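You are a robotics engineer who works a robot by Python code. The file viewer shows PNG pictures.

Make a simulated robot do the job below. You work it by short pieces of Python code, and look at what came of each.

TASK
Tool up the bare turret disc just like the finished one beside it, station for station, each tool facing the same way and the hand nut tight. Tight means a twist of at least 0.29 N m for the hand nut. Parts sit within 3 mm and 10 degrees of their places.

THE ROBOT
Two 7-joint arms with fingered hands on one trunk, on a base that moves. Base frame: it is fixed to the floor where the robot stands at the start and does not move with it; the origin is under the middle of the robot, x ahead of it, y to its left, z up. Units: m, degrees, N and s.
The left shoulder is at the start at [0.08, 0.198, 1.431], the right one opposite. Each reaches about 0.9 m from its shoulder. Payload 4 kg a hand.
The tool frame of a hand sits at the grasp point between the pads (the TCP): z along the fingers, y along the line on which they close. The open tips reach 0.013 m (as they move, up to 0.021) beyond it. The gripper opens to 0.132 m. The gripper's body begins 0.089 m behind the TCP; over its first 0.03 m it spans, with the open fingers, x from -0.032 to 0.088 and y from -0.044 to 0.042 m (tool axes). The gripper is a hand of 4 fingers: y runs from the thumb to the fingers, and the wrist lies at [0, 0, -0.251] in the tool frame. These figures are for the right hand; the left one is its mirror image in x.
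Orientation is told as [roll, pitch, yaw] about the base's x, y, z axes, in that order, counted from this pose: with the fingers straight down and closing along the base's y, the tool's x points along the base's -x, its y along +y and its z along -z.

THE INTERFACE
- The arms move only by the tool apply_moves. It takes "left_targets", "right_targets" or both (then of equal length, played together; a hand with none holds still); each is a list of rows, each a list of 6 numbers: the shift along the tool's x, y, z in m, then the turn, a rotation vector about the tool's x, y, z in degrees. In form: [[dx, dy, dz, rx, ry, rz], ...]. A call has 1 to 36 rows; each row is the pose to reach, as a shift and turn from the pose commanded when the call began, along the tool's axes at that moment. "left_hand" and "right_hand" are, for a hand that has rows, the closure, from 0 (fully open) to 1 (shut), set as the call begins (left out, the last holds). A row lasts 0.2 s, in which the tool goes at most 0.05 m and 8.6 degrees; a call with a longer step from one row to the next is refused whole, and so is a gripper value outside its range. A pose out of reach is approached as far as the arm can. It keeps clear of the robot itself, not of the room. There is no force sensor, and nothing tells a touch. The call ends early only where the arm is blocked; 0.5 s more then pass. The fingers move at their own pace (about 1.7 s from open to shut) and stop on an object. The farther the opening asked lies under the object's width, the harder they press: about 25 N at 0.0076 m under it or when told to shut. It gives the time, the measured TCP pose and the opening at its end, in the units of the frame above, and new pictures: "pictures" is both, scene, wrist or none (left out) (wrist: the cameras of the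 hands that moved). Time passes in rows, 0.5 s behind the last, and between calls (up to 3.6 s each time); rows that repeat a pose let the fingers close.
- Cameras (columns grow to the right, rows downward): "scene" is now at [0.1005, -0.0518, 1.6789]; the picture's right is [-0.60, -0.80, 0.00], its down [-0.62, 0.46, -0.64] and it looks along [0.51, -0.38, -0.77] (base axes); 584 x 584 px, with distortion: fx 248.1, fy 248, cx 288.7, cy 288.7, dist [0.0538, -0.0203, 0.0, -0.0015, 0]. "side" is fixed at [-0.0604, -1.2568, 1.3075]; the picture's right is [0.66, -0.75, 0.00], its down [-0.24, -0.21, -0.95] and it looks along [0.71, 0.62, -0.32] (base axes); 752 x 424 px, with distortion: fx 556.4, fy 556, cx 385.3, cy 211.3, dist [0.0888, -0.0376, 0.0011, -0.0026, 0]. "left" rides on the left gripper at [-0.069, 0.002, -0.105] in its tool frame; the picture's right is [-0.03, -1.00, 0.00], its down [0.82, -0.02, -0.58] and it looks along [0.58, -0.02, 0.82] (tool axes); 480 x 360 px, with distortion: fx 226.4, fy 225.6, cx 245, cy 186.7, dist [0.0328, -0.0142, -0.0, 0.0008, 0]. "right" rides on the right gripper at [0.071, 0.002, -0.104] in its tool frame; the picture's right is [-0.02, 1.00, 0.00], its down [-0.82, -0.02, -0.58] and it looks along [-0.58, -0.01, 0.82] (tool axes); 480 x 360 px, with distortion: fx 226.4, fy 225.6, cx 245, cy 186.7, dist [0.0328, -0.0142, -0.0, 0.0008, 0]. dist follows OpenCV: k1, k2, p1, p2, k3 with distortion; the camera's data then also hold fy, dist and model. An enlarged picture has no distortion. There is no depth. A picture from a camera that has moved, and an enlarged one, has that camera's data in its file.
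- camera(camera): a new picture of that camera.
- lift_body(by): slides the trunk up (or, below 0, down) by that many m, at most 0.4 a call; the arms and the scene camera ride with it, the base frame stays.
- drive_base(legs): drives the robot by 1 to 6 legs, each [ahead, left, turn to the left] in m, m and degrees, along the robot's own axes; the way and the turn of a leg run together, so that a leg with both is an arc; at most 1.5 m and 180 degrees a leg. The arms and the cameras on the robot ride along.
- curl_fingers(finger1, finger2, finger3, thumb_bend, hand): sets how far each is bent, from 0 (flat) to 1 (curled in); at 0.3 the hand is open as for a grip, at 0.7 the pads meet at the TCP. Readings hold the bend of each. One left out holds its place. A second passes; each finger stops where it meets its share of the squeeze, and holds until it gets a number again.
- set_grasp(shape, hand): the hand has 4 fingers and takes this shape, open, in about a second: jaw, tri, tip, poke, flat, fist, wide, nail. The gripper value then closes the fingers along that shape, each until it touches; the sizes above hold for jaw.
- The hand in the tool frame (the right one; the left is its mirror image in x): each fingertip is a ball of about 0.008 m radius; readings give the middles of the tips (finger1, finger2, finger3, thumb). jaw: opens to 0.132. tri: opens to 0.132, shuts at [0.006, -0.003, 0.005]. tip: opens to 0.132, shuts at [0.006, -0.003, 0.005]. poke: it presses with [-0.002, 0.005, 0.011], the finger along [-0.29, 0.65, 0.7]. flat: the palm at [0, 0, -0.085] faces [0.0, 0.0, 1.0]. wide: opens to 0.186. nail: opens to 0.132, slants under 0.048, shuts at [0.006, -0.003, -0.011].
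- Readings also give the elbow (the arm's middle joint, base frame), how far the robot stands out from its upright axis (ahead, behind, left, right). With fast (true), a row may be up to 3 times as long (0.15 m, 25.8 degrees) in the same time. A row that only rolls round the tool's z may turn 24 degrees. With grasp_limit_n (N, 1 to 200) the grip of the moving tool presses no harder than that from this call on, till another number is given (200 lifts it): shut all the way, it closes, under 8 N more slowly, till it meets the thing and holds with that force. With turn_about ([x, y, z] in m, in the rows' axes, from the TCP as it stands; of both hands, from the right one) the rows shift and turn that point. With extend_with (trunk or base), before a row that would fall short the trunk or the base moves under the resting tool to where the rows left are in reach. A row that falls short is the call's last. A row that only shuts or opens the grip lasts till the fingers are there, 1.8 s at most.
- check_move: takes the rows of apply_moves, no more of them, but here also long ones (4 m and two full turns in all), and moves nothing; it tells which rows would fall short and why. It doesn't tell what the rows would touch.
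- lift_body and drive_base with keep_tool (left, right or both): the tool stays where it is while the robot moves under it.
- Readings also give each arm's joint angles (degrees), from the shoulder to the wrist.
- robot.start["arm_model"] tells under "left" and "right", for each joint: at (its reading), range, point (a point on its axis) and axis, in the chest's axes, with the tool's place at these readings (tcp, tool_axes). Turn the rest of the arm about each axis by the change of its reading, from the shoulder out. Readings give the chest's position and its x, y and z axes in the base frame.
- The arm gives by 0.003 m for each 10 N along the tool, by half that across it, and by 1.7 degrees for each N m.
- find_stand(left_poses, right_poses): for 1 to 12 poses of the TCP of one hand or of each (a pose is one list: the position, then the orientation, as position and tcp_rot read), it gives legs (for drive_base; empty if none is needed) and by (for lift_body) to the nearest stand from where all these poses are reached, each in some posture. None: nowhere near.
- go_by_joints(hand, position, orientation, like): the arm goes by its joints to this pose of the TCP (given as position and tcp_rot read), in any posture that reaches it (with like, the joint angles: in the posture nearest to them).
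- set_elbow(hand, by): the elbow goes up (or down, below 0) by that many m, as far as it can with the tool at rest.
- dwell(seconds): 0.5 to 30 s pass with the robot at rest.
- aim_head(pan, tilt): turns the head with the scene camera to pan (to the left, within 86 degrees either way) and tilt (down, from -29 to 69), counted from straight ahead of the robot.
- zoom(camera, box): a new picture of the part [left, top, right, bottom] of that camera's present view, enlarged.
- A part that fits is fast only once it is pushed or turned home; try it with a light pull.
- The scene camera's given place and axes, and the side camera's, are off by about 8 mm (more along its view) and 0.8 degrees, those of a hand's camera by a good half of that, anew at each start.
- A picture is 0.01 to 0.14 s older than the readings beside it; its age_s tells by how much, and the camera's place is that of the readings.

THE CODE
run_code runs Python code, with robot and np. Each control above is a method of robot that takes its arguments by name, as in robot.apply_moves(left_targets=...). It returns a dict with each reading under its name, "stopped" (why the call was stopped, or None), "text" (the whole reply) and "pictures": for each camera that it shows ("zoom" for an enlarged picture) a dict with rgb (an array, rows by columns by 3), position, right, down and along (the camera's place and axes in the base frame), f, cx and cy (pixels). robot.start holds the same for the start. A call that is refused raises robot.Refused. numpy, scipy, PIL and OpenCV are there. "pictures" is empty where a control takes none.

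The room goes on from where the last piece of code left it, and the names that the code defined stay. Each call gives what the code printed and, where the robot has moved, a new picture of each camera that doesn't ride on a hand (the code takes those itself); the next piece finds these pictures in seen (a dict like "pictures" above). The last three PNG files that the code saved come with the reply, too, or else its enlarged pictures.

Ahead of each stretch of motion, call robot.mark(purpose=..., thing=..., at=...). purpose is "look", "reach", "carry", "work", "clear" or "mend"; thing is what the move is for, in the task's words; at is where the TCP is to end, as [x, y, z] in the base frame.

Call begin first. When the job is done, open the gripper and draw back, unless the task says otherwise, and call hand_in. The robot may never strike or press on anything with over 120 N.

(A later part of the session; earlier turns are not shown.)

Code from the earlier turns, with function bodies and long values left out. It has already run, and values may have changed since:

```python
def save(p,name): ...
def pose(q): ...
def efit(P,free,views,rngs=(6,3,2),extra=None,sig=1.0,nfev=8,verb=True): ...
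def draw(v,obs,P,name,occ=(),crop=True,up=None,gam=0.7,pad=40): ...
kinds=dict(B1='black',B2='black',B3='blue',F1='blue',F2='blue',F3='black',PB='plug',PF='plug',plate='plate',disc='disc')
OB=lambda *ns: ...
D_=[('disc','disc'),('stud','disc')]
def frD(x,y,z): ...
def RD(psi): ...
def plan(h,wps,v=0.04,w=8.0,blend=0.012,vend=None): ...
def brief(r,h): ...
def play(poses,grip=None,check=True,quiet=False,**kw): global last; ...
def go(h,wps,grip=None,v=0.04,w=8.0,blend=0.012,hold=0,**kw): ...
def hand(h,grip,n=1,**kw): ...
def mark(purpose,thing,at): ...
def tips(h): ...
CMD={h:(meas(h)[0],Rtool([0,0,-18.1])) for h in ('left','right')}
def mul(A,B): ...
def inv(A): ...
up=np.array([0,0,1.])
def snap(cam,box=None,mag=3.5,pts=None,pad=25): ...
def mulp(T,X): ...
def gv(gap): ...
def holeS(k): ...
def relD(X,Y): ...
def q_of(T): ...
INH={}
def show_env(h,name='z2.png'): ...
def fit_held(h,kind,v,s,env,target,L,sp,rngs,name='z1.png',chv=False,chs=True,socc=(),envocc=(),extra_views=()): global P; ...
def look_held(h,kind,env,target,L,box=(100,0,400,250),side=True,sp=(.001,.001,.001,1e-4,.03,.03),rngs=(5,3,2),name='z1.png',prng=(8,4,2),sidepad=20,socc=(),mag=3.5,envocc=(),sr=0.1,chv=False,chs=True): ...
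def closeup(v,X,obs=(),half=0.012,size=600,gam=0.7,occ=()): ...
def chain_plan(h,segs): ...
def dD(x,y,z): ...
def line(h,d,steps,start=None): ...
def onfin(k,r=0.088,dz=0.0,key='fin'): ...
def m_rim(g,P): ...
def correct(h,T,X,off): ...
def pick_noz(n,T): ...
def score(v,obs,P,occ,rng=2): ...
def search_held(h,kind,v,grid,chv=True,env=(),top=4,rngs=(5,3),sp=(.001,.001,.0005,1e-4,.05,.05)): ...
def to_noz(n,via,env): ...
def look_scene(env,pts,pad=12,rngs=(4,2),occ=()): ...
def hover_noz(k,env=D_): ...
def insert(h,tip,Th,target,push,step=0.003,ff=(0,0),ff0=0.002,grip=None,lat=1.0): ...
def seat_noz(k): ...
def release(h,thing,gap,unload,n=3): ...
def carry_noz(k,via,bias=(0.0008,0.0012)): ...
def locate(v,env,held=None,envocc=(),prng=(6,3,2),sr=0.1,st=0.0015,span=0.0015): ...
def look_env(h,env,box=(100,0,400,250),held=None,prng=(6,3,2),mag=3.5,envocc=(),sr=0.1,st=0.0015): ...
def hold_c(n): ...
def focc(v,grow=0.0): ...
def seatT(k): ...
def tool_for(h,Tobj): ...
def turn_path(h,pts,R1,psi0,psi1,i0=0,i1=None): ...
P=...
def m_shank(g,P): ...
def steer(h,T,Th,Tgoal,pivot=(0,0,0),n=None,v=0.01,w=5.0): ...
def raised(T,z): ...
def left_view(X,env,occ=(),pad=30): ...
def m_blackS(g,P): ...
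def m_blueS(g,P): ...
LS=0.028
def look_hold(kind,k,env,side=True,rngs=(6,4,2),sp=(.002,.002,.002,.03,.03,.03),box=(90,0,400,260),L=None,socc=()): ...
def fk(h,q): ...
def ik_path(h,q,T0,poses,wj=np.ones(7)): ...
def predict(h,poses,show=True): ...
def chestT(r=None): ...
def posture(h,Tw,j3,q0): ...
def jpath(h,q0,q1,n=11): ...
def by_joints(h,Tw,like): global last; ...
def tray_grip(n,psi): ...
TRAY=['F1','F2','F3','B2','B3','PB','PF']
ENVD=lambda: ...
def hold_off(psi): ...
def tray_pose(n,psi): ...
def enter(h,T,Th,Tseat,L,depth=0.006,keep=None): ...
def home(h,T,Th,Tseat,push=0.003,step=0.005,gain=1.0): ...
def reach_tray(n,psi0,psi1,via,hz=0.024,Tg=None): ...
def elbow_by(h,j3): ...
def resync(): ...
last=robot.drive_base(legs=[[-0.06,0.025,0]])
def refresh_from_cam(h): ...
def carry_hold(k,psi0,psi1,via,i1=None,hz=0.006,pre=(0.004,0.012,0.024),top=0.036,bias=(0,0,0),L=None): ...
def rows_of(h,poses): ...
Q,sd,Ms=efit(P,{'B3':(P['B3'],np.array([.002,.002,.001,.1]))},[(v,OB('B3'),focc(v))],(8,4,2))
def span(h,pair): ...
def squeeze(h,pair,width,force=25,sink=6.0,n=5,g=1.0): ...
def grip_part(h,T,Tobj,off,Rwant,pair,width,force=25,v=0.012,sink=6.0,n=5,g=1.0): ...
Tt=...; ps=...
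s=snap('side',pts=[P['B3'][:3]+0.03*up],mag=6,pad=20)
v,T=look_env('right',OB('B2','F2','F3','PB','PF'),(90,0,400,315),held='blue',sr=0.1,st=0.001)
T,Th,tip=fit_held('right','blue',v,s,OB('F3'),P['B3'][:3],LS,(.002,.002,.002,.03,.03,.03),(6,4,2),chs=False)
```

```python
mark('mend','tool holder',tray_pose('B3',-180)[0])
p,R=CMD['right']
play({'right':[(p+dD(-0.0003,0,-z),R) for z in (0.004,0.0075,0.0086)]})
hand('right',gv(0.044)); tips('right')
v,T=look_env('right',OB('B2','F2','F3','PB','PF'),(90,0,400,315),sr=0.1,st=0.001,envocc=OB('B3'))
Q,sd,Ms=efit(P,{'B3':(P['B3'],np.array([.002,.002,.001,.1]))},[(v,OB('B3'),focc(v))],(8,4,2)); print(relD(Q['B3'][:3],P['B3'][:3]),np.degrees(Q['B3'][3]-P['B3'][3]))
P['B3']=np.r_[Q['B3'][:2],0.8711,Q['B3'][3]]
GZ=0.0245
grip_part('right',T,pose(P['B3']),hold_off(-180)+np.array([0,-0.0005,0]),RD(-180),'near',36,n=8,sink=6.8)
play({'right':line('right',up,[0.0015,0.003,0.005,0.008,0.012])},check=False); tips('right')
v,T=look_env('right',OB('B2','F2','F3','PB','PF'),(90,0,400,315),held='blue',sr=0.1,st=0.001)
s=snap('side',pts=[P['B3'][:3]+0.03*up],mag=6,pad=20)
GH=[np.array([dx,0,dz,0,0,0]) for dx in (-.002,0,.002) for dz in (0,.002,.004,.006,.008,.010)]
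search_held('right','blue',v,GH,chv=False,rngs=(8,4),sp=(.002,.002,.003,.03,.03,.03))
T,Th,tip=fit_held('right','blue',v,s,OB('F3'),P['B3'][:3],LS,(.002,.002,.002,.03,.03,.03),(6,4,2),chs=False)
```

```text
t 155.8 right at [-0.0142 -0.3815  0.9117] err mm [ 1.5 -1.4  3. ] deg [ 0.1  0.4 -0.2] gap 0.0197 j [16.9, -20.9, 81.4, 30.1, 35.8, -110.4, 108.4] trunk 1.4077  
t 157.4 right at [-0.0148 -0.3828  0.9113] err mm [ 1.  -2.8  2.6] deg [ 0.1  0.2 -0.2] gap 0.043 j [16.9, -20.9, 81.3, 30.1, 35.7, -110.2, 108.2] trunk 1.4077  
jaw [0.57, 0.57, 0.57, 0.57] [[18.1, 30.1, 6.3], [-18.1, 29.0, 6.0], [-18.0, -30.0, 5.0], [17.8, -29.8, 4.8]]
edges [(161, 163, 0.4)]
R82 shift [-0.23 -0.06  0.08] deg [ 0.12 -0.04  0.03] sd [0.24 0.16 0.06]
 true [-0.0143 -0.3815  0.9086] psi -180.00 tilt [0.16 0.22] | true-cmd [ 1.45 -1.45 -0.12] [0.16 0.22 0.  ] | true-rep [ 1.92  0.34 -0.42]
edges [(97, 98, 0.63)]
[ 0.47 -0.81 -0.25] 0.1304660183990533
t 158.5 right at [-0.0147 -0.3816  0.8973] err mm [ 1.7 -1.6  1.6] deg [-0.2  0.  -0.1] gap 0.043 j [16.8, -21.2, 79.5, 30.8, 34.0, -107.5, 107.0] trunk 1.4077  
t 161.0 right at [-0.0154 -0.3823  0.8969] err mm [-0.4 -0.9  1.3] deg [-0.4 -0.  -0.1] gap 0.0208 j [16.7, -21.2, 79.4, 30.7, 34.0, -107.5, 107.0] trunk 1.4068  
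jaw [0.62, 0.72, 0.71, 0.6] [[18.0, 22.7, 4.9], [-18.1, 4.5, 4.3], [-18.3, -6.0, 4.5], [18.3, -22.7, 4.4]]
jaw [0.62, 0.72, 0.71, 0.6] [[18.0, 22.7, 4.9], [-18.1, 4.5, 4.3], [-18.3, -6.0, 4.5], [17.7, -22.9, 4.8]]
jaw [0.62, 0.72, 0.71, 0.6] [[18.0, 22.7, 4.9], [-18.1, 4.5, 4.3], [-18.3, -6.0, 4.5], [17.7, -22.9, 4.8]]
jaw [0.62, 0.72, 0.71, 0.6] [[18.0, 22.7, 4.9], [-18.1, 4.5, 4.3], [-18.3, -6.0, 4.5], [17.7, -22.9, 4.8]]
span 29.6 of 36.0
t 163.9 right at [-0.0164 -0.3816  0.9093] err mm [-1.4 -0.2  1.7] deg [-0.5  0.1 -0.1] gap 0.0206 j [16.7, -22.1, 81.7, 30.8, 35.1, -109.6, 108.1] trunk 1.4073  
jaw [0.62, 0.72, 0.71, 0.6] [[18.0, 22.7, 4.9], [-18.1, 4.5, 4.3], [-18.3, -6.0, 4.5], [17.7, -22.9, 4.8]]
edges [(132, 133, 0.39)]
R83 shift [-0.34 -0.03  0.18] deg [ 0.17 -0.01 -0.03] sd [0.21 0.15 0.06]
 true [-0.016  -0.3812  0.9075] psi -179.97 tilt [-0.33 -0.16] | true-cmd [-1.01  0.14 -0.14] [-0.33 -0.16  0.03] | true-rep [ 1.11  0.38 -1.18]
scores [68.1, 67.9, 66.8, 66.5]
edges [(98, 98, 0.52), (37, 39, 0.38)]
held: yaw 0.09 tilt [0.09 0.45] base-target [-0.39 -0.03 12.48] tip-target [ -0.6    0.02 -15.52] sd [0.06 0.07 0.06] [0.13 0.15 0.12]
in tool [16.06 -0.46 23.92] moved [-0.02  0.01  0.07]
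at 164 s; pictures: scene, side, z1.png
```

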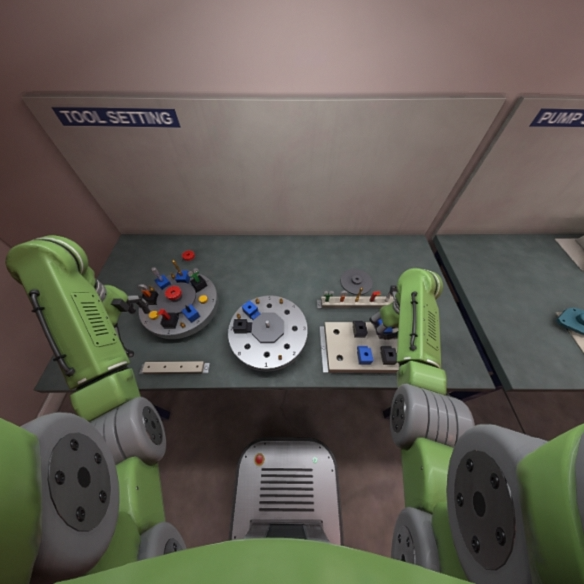

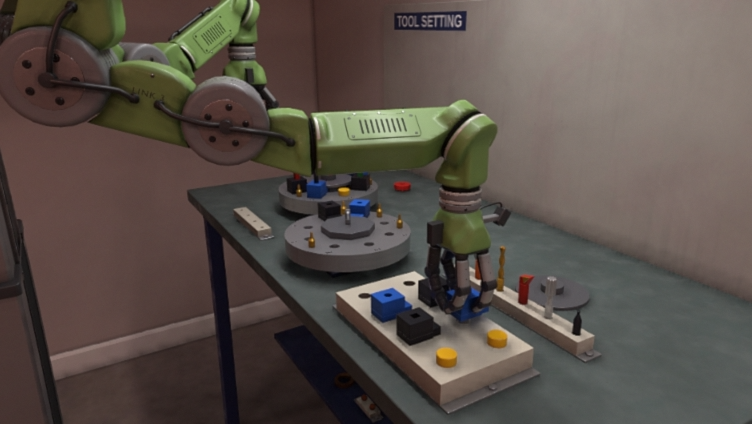

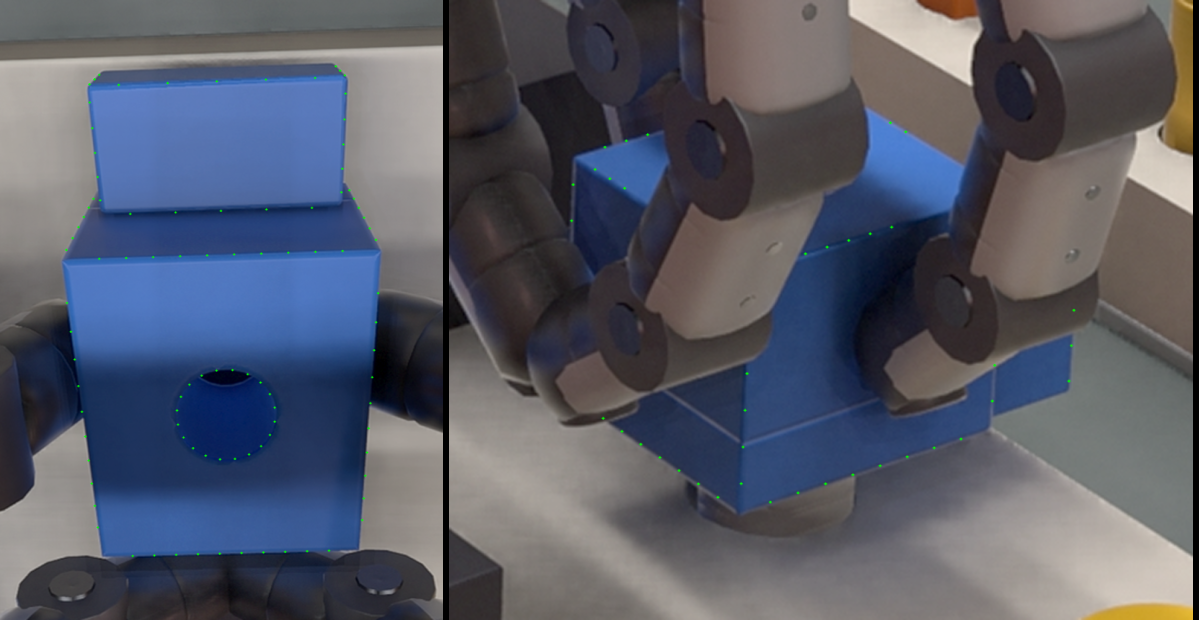

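```python
CMD['right']=(CMD['right'][0],CMD['right'][1])
ps,Tt=carry_hold(5,-180,0,[(0.0,-0.34,0.98),(0.03,-0.22,0.995),(0.085,-0.07,0.995)],top=0.06,bias=(-0.0005,0,0.002),pre=(0.006,0.016))
mark('carry','tool holder',Tt[0])
play({'right':ps}); tips('right'); TRAY.remove('B3')
T,Th,tip=look_hold('blue',5,ENVD(),rngs=(8,4,2),box=(90,0,400,315)); show_env('right')
```

```text
predict end [ -28.   39.   22.   26.   33. -105.  -30.] min x3 0.009 j7 -30.0 112.0 j6 128.0
29 every row is in reach
t 170.8 right at [0.1055 0.001  0.9538] err mm [ 1.7  0.8 -1.6] deg [-0.1  0.2 -0.1] gap 0.0206 j [-27.4, 34.7, 33.1, 23.4, 36.9, -111.6, -26.7] trunk 1.4071  
jaw [0.62, 0.72, 0.71, 0.6] [[18.0, 22.7, 4.9], [-18.1, 4.5, 4.3], [-18.3, -6.0, 4.5], [17.7, -22.9, 4.8]]
edges [(180, 187, 0.68)]
R85 shift [-0.13  0.12 -0.1 ] deg [-0.07 -0.07  0.01] sd [0.18 0.18 0.1 ]
 true [0.1046 0.0007 0.9519] psi -0.15 tilt [0.13 0.47] | true-cmd [ 0.82  0.48 -3.54] [-0.28 -0.14 -0.09] | true-rep [-0.59 -0.44 -0.11]
edges [(93, 98, 0.44), (90, 95, 0.43)]
held: yaw 179.89 tilt [-0.18 -0.6 ] base-target [ 0.57  0.48 32.09] tip-target [0.86 0.39 4.09] sd [0.05 0.08 0.07] [0.15 0.15 0.11]
in tool [15.87 -0.36 24.25] moved [-0.19  0.1   0.33]
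at 171 s; pictures: scene, side, z1.png, z2.png
```

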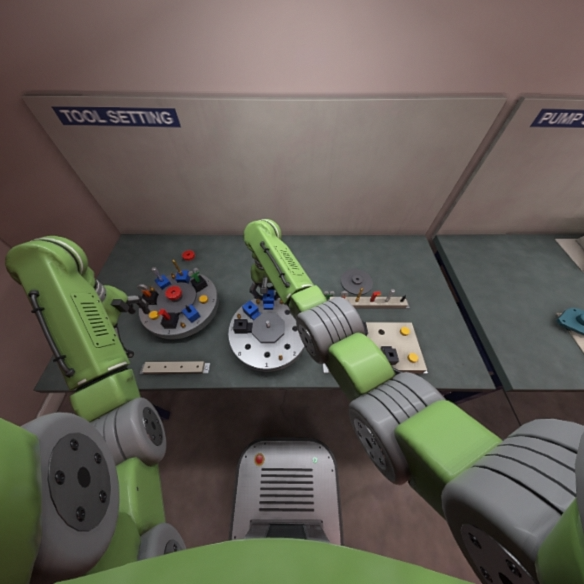

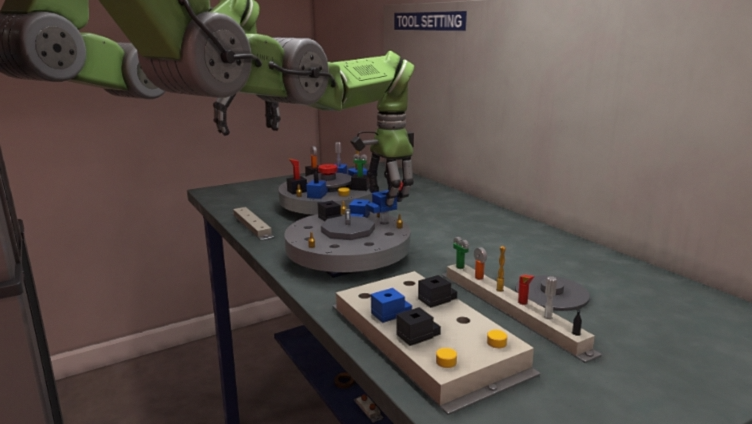

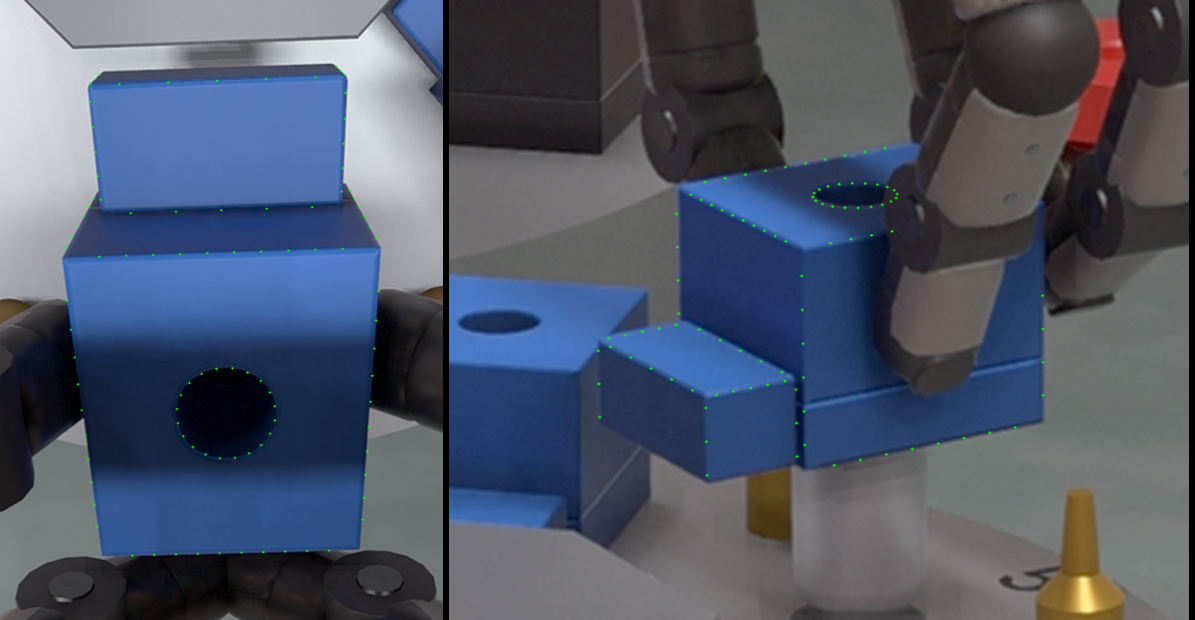

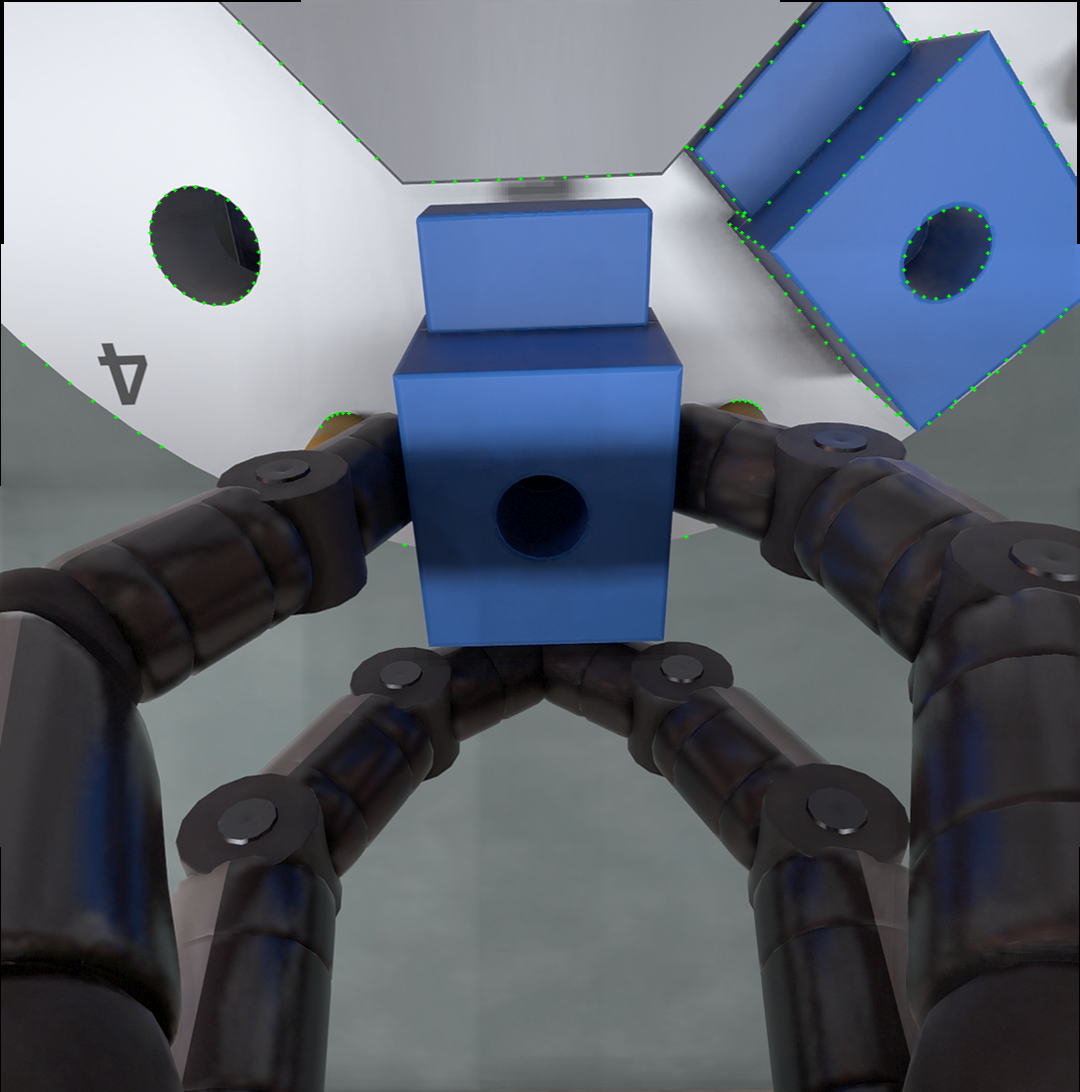

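```python
def place_hold(kind,k,T,Th,L=None,push=0.003,depth=0.006,side=True):
    L=LS if L is None else L
    enter('right',T,Th,seatT(k),L,depth)
    T,Th,tip=look_hold(kind,k,ENVD(),box=(90,0,400,315),L=L,side=side)
    if (tip-holeS(k))[2]>-0.003: print('NOT IN'); return T,Th,tip
    home('right',T,Th,seatT(k),push=push)
    return look_hold(kind,k,ENVD(),box=(90,0,400,315),L=L,side=side)
T,Th,tip=place_hold('blue',5,T,Th)
```

```text
t 172.2 right at [0.1038 0.0007 0.944 ] err mm [ 0.3  1.  -1.2] deg [-0.5 -0.  -0.2] gap 0.0204 j [-27.3, 35.7, 31.0, 22.9, 36.2, -110.0, -27.7] trunk 1.4071  
edges [(158, 161, 0.6)]
R87 shift [-0.02  0.17  0.01] deg [-0.01 -0.12  0.05] sd [0.19 0.18 0.13]
 true [ 0.104  -0.0001  0.9419] psi -0.22 tilt [-0.03  1.06] | true-cmd [ 0.52  0.17 -3.26] [-0.62 -0.14 -0.25] | true-rep [-0.15 -0.22  0.26]
edges [(93, 98, 0.49), (90, 95, 0.46)]
held: yaw 179.84 tilt [-0.28 -0.28] base-target [-0.19 -0.31 22.24] tip-target [-0.06 -0.44 -5.76] sd [0.06 0.08 0.07] [0.14 0.16 0.11]
in tool [15.76 -0.27 24.29] moved [-0.11  0.09  0.04]
t 173.9 right at [ 0.1041 -0.0012  0.9208] err mm [ 0.4 -1.3  0.9] deg [-0.4 -0.  -0.2] gap 0.0204 j [-27.2, 38.0, 25.8, 22.3, 33.8, -105.0, -30.2] trunk 1.4068  
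edges [(132, 134, 0.69)]
R89 shift [-0.09  0.08 -0.1 ] deg [-0.05 -0.05 -0.  ] sd [0.18 0.14 0.11]
 true [ 0.1044 -0.0003  0.9195] psi -0.18 tilt [0.18 0.94] | true-cmd [ 0.76 -0.31 -0.47] [-0.41 -0.26 -0.22] | true-rep [ 0.92 -0.74 -2.07]
edges [(95, 98, 0.45), (83, 88, 0.31)]
held: yaw 179.81 tilt [ 0.08 -0.34] base-target [ 0.29 -0.29  0.1 ] tip-target [  0.45  -0.25 -27.9 ] sd [0.05 0.08 0.07] [0.14 0.16 0.11]
in tool [15.76 -0.15 23.95] moved [ 0.    0.12 -0.34]
at 174 s; pictures: scene, side, z1.png
```

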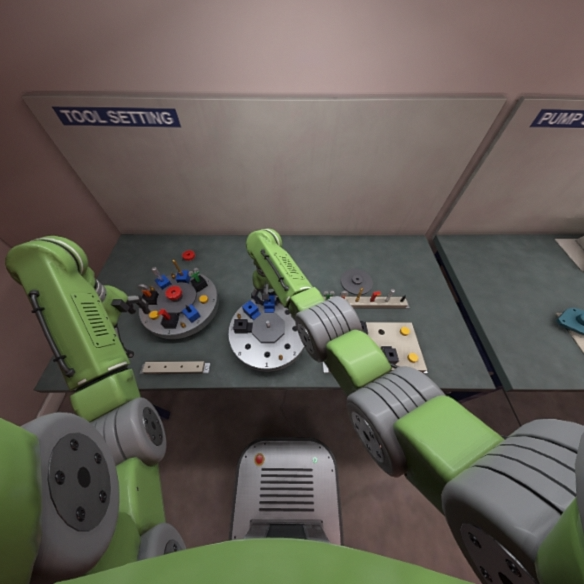

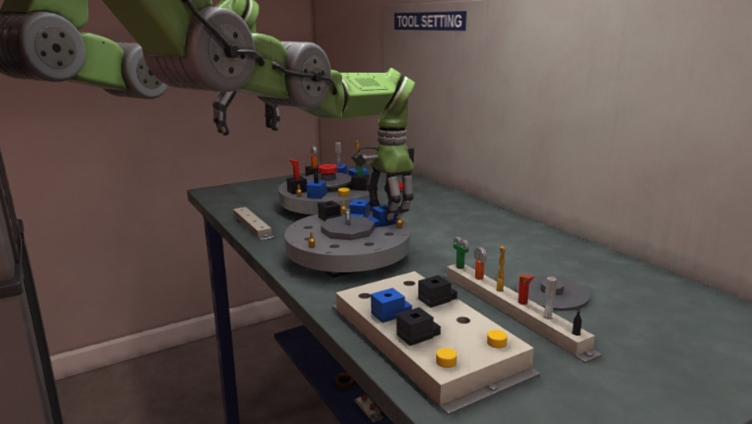

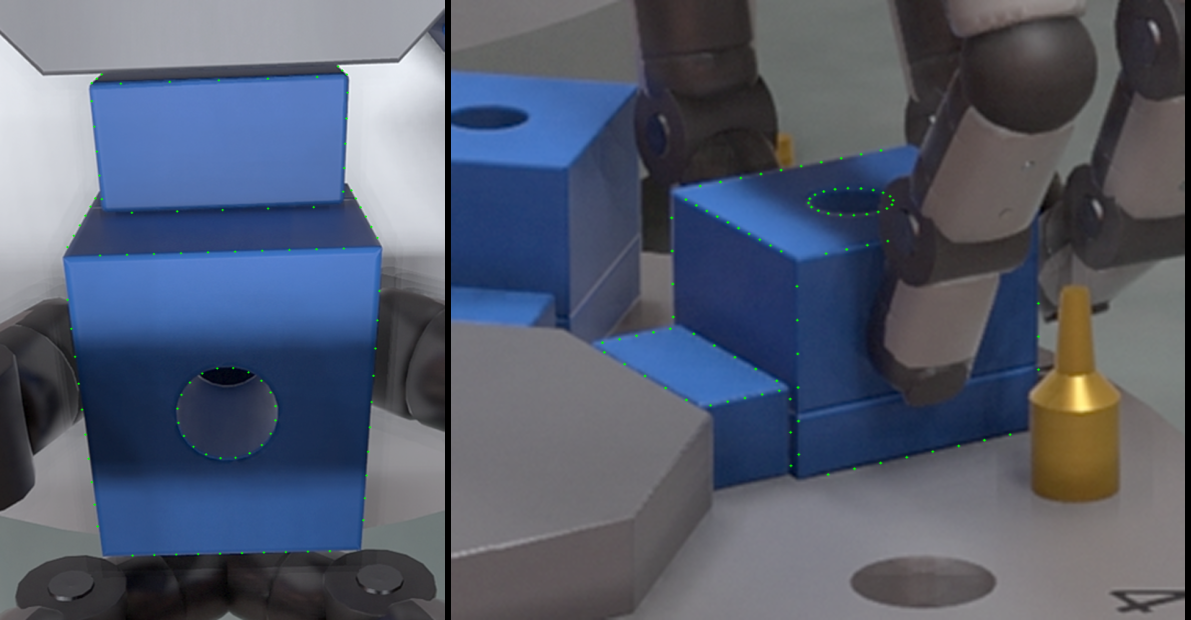

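```python
P['S5']=q_of(seatT(5)); kinds['S5']='blue'; PLACED=OB('S7','S6','S5')
release('right','tool holder',0.041,(0,0,0.002),n=4); tips('right')
CMD['right']=(CMD['right'][0]+dD(0.0005,0,-0.002),CMD['right'][1])
GZ=0.025
for nm in ('F2','F3'): reach_tray(nm,0,0,[(0.07,-0.08,0.965),(0.02,-0.2,0.955)],hz=0.03)
ps,qs,Tg=reach_tray('B2',0,0,[(0.07,-0.08,0.965),(0.02,-0.2,0.955)],hz=0.027)
mark('reach','tool holder',Tg[0])
play({'right':ps[:3]},check=False,quiet=True)
play({'right':ps[3:]},{'right':gv(0.052)})
v,T=look_env('right',OB(*TRAY)+D_,(90,0,400,315),sr=0.15,st=0.003); show_env('right','z1.png')
print('holder in tool',mulp(inv(T),P['B2'][:3])*1e3)
```

```text
t 175.2 right at [ 0.1033 -0.0023  0.9215] err mm [-0.4 -2.4 -0.4] deg [-0.4  0.2 -0.2] gap 0.0435 j [-27.1, 37.9, 26.0, 22.3, 33.9, -105.3, -30.1] trunk 1.4066  
jaw [0.55, 0.59, 0.58, 0.56] [[18.1, 31.5, 4.3], [-17.6, 27.2, 5.9], [-18.4, -26.4, 5.1], [18.0, -30.9, 4.2]]
predict end [   8.  -43.   69.   76.   46. -129.  -52.] min x3 -0.038 j7 -52.0 -26.0 j6 134.0
every row is in reach
predict end [  22.  -37.   67.   74.   47. -131.  -65.] min x3 -0.020 j7 -65.0 -26.0 j6 135.0
every row is in reach
predict end [   6.  -21.   64.   59.   45. -127.  -51.] min x3 0.016 j7 -51.0 -26.0 j6 132.0
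every row is in reach
t 179.6 right at [-0.0154 -0.3045  0.9269] err mm [0.  0.5 3.9] deg [-0.4  0.3 -0.1] gap 0.0513 j [5.8, -21.4, 67.3, 55.0, 44.0, -125.9, -51.9] trunk 1.4073  
edges [(159, 159, 0.34)]
R91 shift [-0.18 -0.02  0.14] deg [-0.03  0.03 -0.05] sd [0.19 0.23 0.09]
 true [-0.0157 -0.3034  0.9262] psi 0.01 tilt [-0.44  0.07] | true-cmd [-0.38  1.56  3.13] [-0.44  0.07  0.01] | true-rep [-0.95 -0.13 -1.1 ]
holder in tool [-15.9497  -1.1341  55.1242]
at 180 s; pictures: scene, side, z1.png
```

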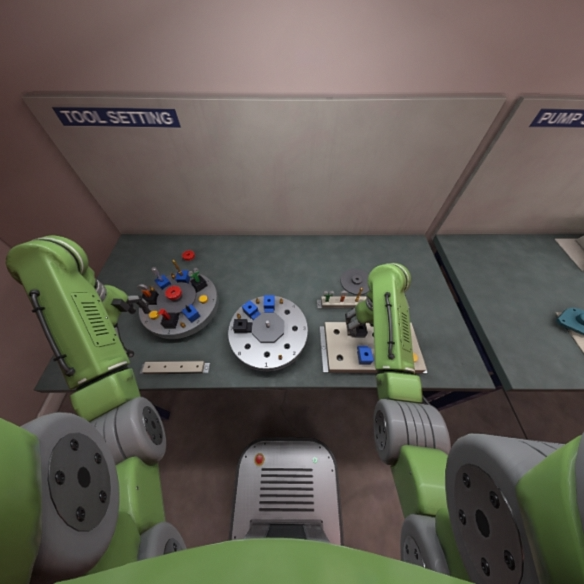

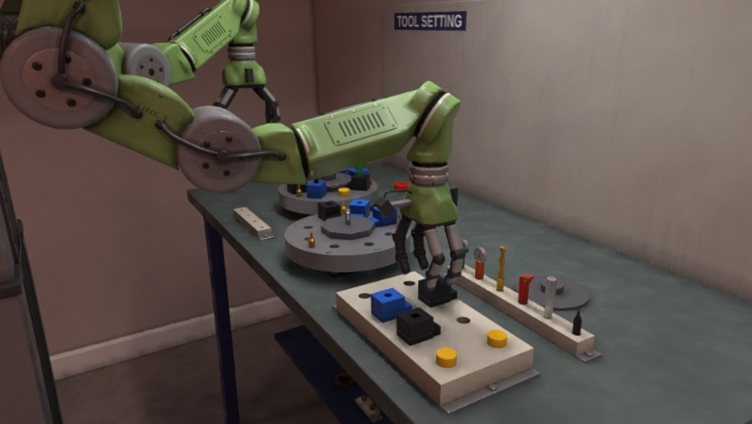

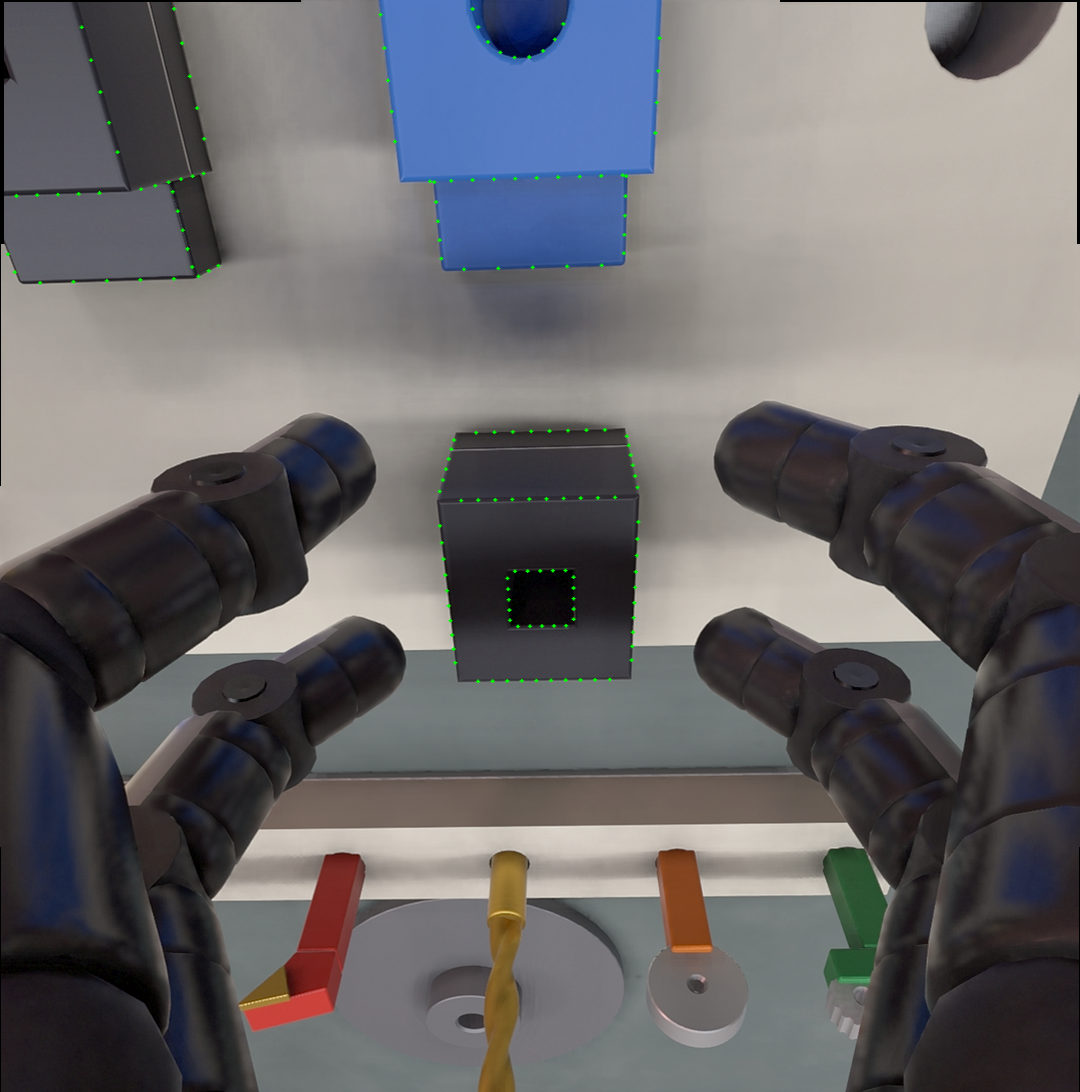

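```python
RK1=v
def elbow_by(h,j3):
    q0=np.array(last[h+'_joint angles']); T0=mul(chestT(),fk(h,q0)[0]); q=q0
    for j in np.linspace(q0[2],j3,6): q,e=posture(h,T0,j,q)
    print('posture',q.round(0),round(e,5)); return float(fk(h,q)[1][3][2]-fk(h,q0)[1][3][2]),q
by,q=elbow_by('right',38); print(by)
Tt=mul(seatT(4),inv(mul(inv(tray_pose('B2',0)),pose(P['B2']))))
pp=turn_path('right',[CMD['right'][0]+0.03*up,frD(0.02,-0.2,0.995),raised(Tt,0.07)[0],Tt[0]],Tt[1],0,135,0,2)
print(ik_path('right',q,CMD['right'],plan('right',pp))[::4].round(0))
e0=last['right_elbow']
last=robot.set_elbow(hand='right',by=by); brief(last,'right'); print(e0,last['right_elbow'],[l for l in last['text'].split('\n') if 'elbow' in l or 'stop' in l])
```

```text
posture [   6.   -8.   38.   80.   55. -142.  -41.] 0.0
-0.04651794253530778
[[   6.   -9.   42.   79.   58. -146.  -38.]
 [  -1.   -6.   45.   77.   66. -156.  -51.]
 [  -8.   -1.   44.   75.   73. -163.  -68.]
 [ -14.   11.   30.   77.   74. -164.  -92.]
 [ -20.   25.   13.   78.   69. -158. -122.]
 [ -22.   33.   -2.   74.   49. -133. -154.]]
t 180.5 right at [-0.0156 -0.3043  0.927 ] err mm [-0.3  0.6  4. ] deg [-0.3  0.3 -0.1] gap 0.0513 j [5.7, -21.4, 67.3, 55.0, 44.1, -125.9, -51.9] trunk 1.4073  
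[0.3148, -0.645, 1.1593] [0.3148, -0.645, 1.1593] ['left_elbow: [0.4285, -0.2227, 1.222]', 'right_elbow: [0.3148, -0.645, 1.1593]']
at 181 s; pictures: scene, side
```

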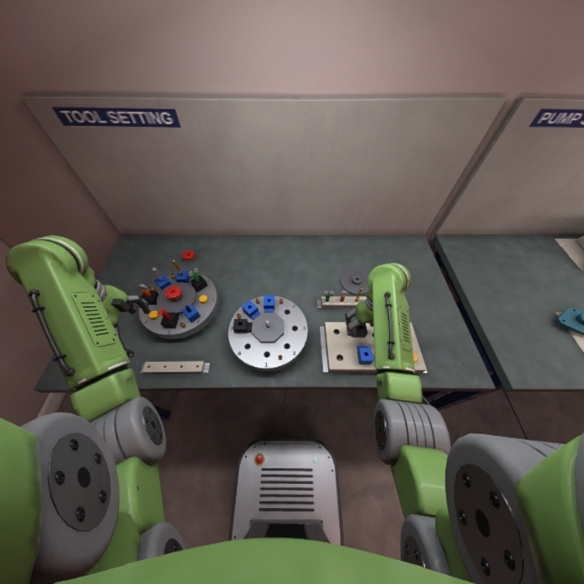

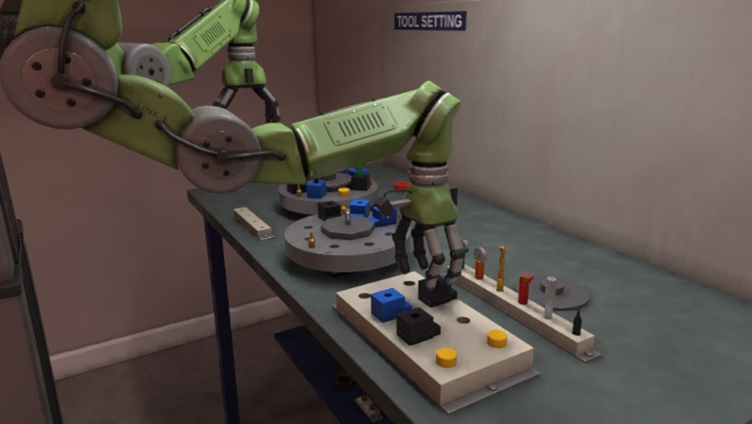

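```python
def lift_check(n,kind,env,steps=(0.0015,0.003,0.005,0.008,0.012),grid=None):
    play({'right':line('right',up,steps)},check=False); tips('right')
    v,T=look_env('right',env,(90,0,400,315),held=kind,sr=0.1,st=0.001)
    s=snap('side',pts=[P[n][:3]+0.025*up],mag=6,pad=20)
    search_held('right',kind,v,grid or GH,chv=False,rngs=(8,4),sp=(.002,.002,.003,.03,.03,.03))
    return fit_held('right',kind,v,s,env,P[n][:3],LS,(.002,.002,.002,.03,.03,.03),(6,4,2),chs=False)
v,T=look_env('right',OB(*TRAY),(90,0,400,315),sr=0.15,st=0.003)
grip_part('right',T,pose(P['B2']),hold_off(0)+np.array([0,-0.0004,0]),RD(0),'far',36,n=6)
TRAY.remove('B2')
mark('carry','tool holder',tool_for('right',seatT(4))[0])
T,Th,tip=lift_check('B2','black',OB(*TRAY))
```

```text
edges [(161, 161, 0.35)]
R92 shift [-0.05 -0.03  0.05] deg [-0.04  0.02 -0.06] sd [0.19 0.23 0.09]
 true [-0.016  -0.3032  0.9264] psi 0.03 tilt [-0.44  0.06] | true-cmd [-0.63  1.7   3.3 ] [-0.44  0.06  0.03] | true-rep [-0.98 -0.08 -1.04]
t 181.8 right at [-0.0158 -0.306   0.8952] err mm [-1.   0.3  2.5] deg [-0.3  0.  -0.1] gap 0.0513 j [6.4, -19.5, 61.8, 54.6, 40.8, -119.4, -56.3] trunk 1.4073  
t 188.0 right at [-0.0156 -0.3059  0.895 ] err mm [-0.2 -1.4 -1. ] deg [ 0.1 -0.2 -0.1] gap 0.0081 j [6.4, -19.5, 61.8, 54.7, 40.8, -119.4, -56.3] trunk 1.4072  
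jaw [0.71, 0.61, 0.62, 0.7] [[18.1, 7.0, 3.5], [-18.4, 22.2, 4.3], [-17.6, -21.5, 3.7], [17.6, -2.0, 3.8]]
span 27.7 of 36.0
t 189.4 right at [-0.0149 -0.3059  0.905 ] err mm [ 0.4 -1.4 -3. ] deg [ 0.1 -0.2 -0.1] gap 0.0081 j [6.4, -20.3, 63.7, 54.8, 42.0, -121.5, -55.1] trunk 1.4072  
jaw [0.71, 0.61, 0.62, 0.7] [[18.1, 7.0, 3.5], [-18.4, 22.2, 4.3], [-17.5, -23.9, 4.2], [17.6, -2.0, 3.8]]
edges [(68, 68, 0.53)]
R93 shift [0.05 0.05 0.07] deg [ 0.03 -0.02  0.02] sd [0.17 0.17 0.15]
 true [-0.0155 -0.3057  0.9042] psi 0.05 tilt [ 0.07 -0.04] | true-cmd [-0.15 -1.16 -3.85] [ 0.07 -0.04  0.05] | true-rep [-0.41 -0.07 -1.58]
scores [44.1, 44.1, 44.0, 35.9]
edges [(56, 57, 0.39), (40, 43, 0.95)]
held: yaw 0.05 tilt [0.15 0.58] base-target [-0.89 -0.52 10.12] tip-target [ -1.18  -0.45 -17.88] sd [0.17 0.21 0.11] [0.24 0.37 0.22]
in tool [-14.74   0.19  23.04] moved [ 0.27 -0.11 -0.33]
at 192 s; pictures: scene, side, z1.png
```

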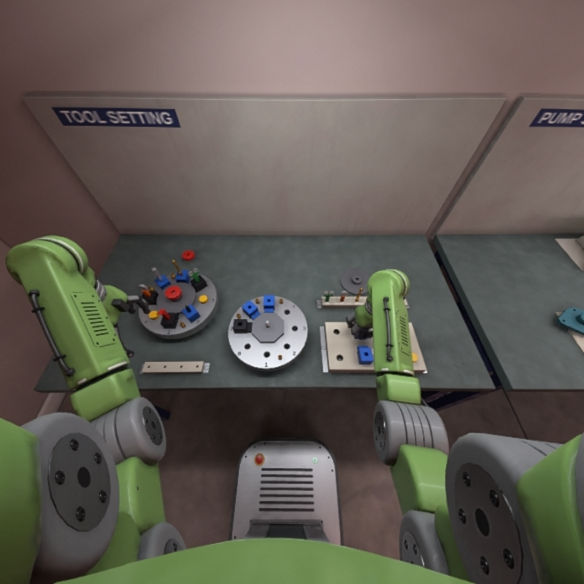

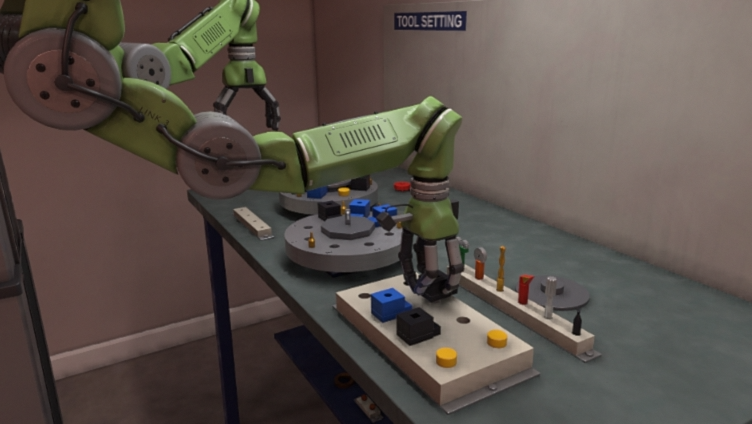

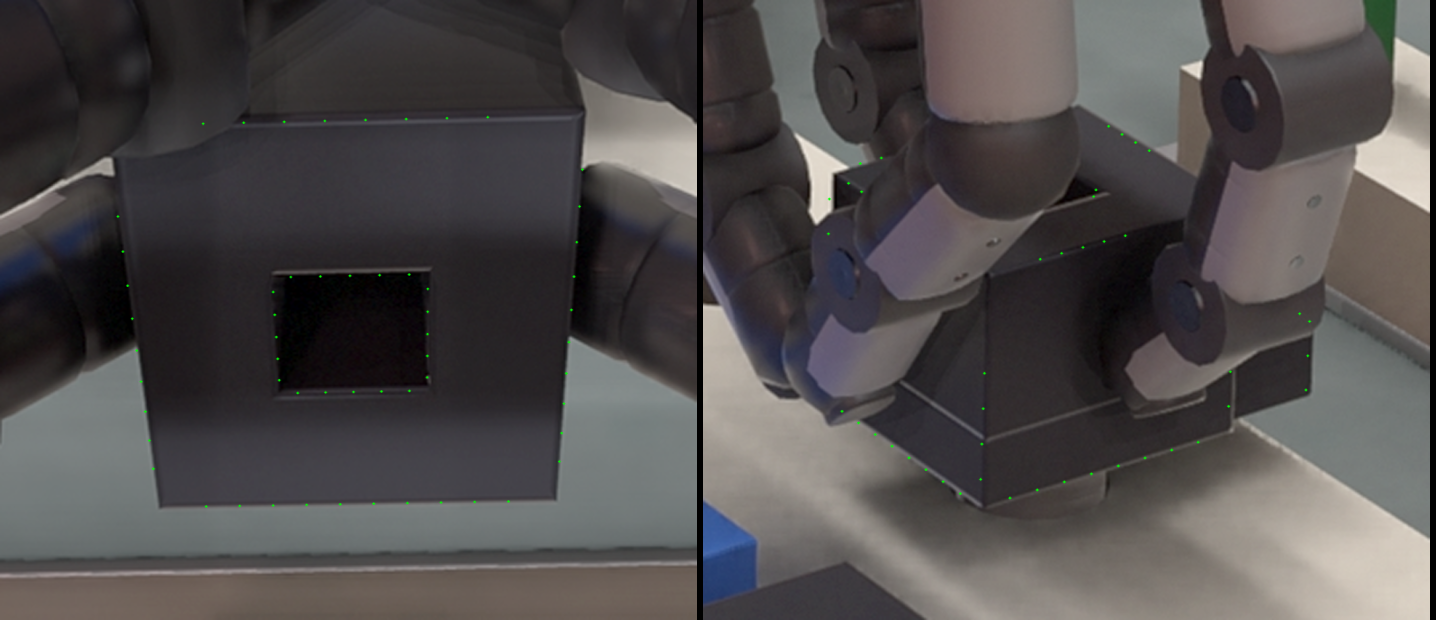

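```python
CMD['right']=(CMD['right'][0]+dD(0,-0.001,-0.002),CMD['right'][1])
ps,Tt=carry_hold(4,0,135,[(0.0,-0.25,0.975),(0.05,-0.14,0.99)],top=0.04,bias=(-0.001,0,0.001),pre=(0.006,0.016))
play({'right':ps}); tips('right')
T,Th,tip=look_hold('black',4,ENVD(),rngs=(8,4,2),box=(90,0,400,315)); show_env('right')
```

```text
predict end [ -22.   19.   29.   50.   42. -121. -162.] min x3 0.014 j7 -162.0 -51.0 j6 140.0
23 every row is in reach
t 199.2 right at [ 0.0721 -0.0711  0.9532] err mm [ 0.1  1.6 -0.4] deg [-0.2  0.1 -0.1] gap 0.0081 j [-21.9, 16.7, 37.3, 48.8, 46.7, -129.0, -157.2] trunk 1.4079  
jaw [0.71, 0.61, 0.62, 0.7] [[18.1, 7.0, 3.5], [-18.4, 22.2, 4.3], [-17.5, -23.9, 4.2], [17.6, -2.0, 3.8]]
edges [(246, 250, 0.3)]
R95 shift [-0.07  0.07 -0.01] deg [ 0.05 -0.03 -0.01] sd [0.28 0.2  0.11]
 true [ 0.0729 -0.071   0.9518] psi 135.04 tilt [0.28 0.26] | true-cmd [ 0.96  1.68 -1.78] [-0.21 -0.13  0.04] | true-rep [ 0.5   0.47 -1.07]
edges [(54, 56, 0.38), (62, 64, 0.39)]
held: yaw 135.07 tilt [0.66 0.2 ] base-target [-0.3   2.19 32.61] tip-target [-0.4   2.51  4.61] sd [0.16 0.13 0.07] [0.24 0.21 0.3 ]
in tool [-15.37  -0.03  23.6 ] moved [-0.64 -0.22  0.56]
at 202 s; pictures: scene, side, z1.png, z2.png
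```

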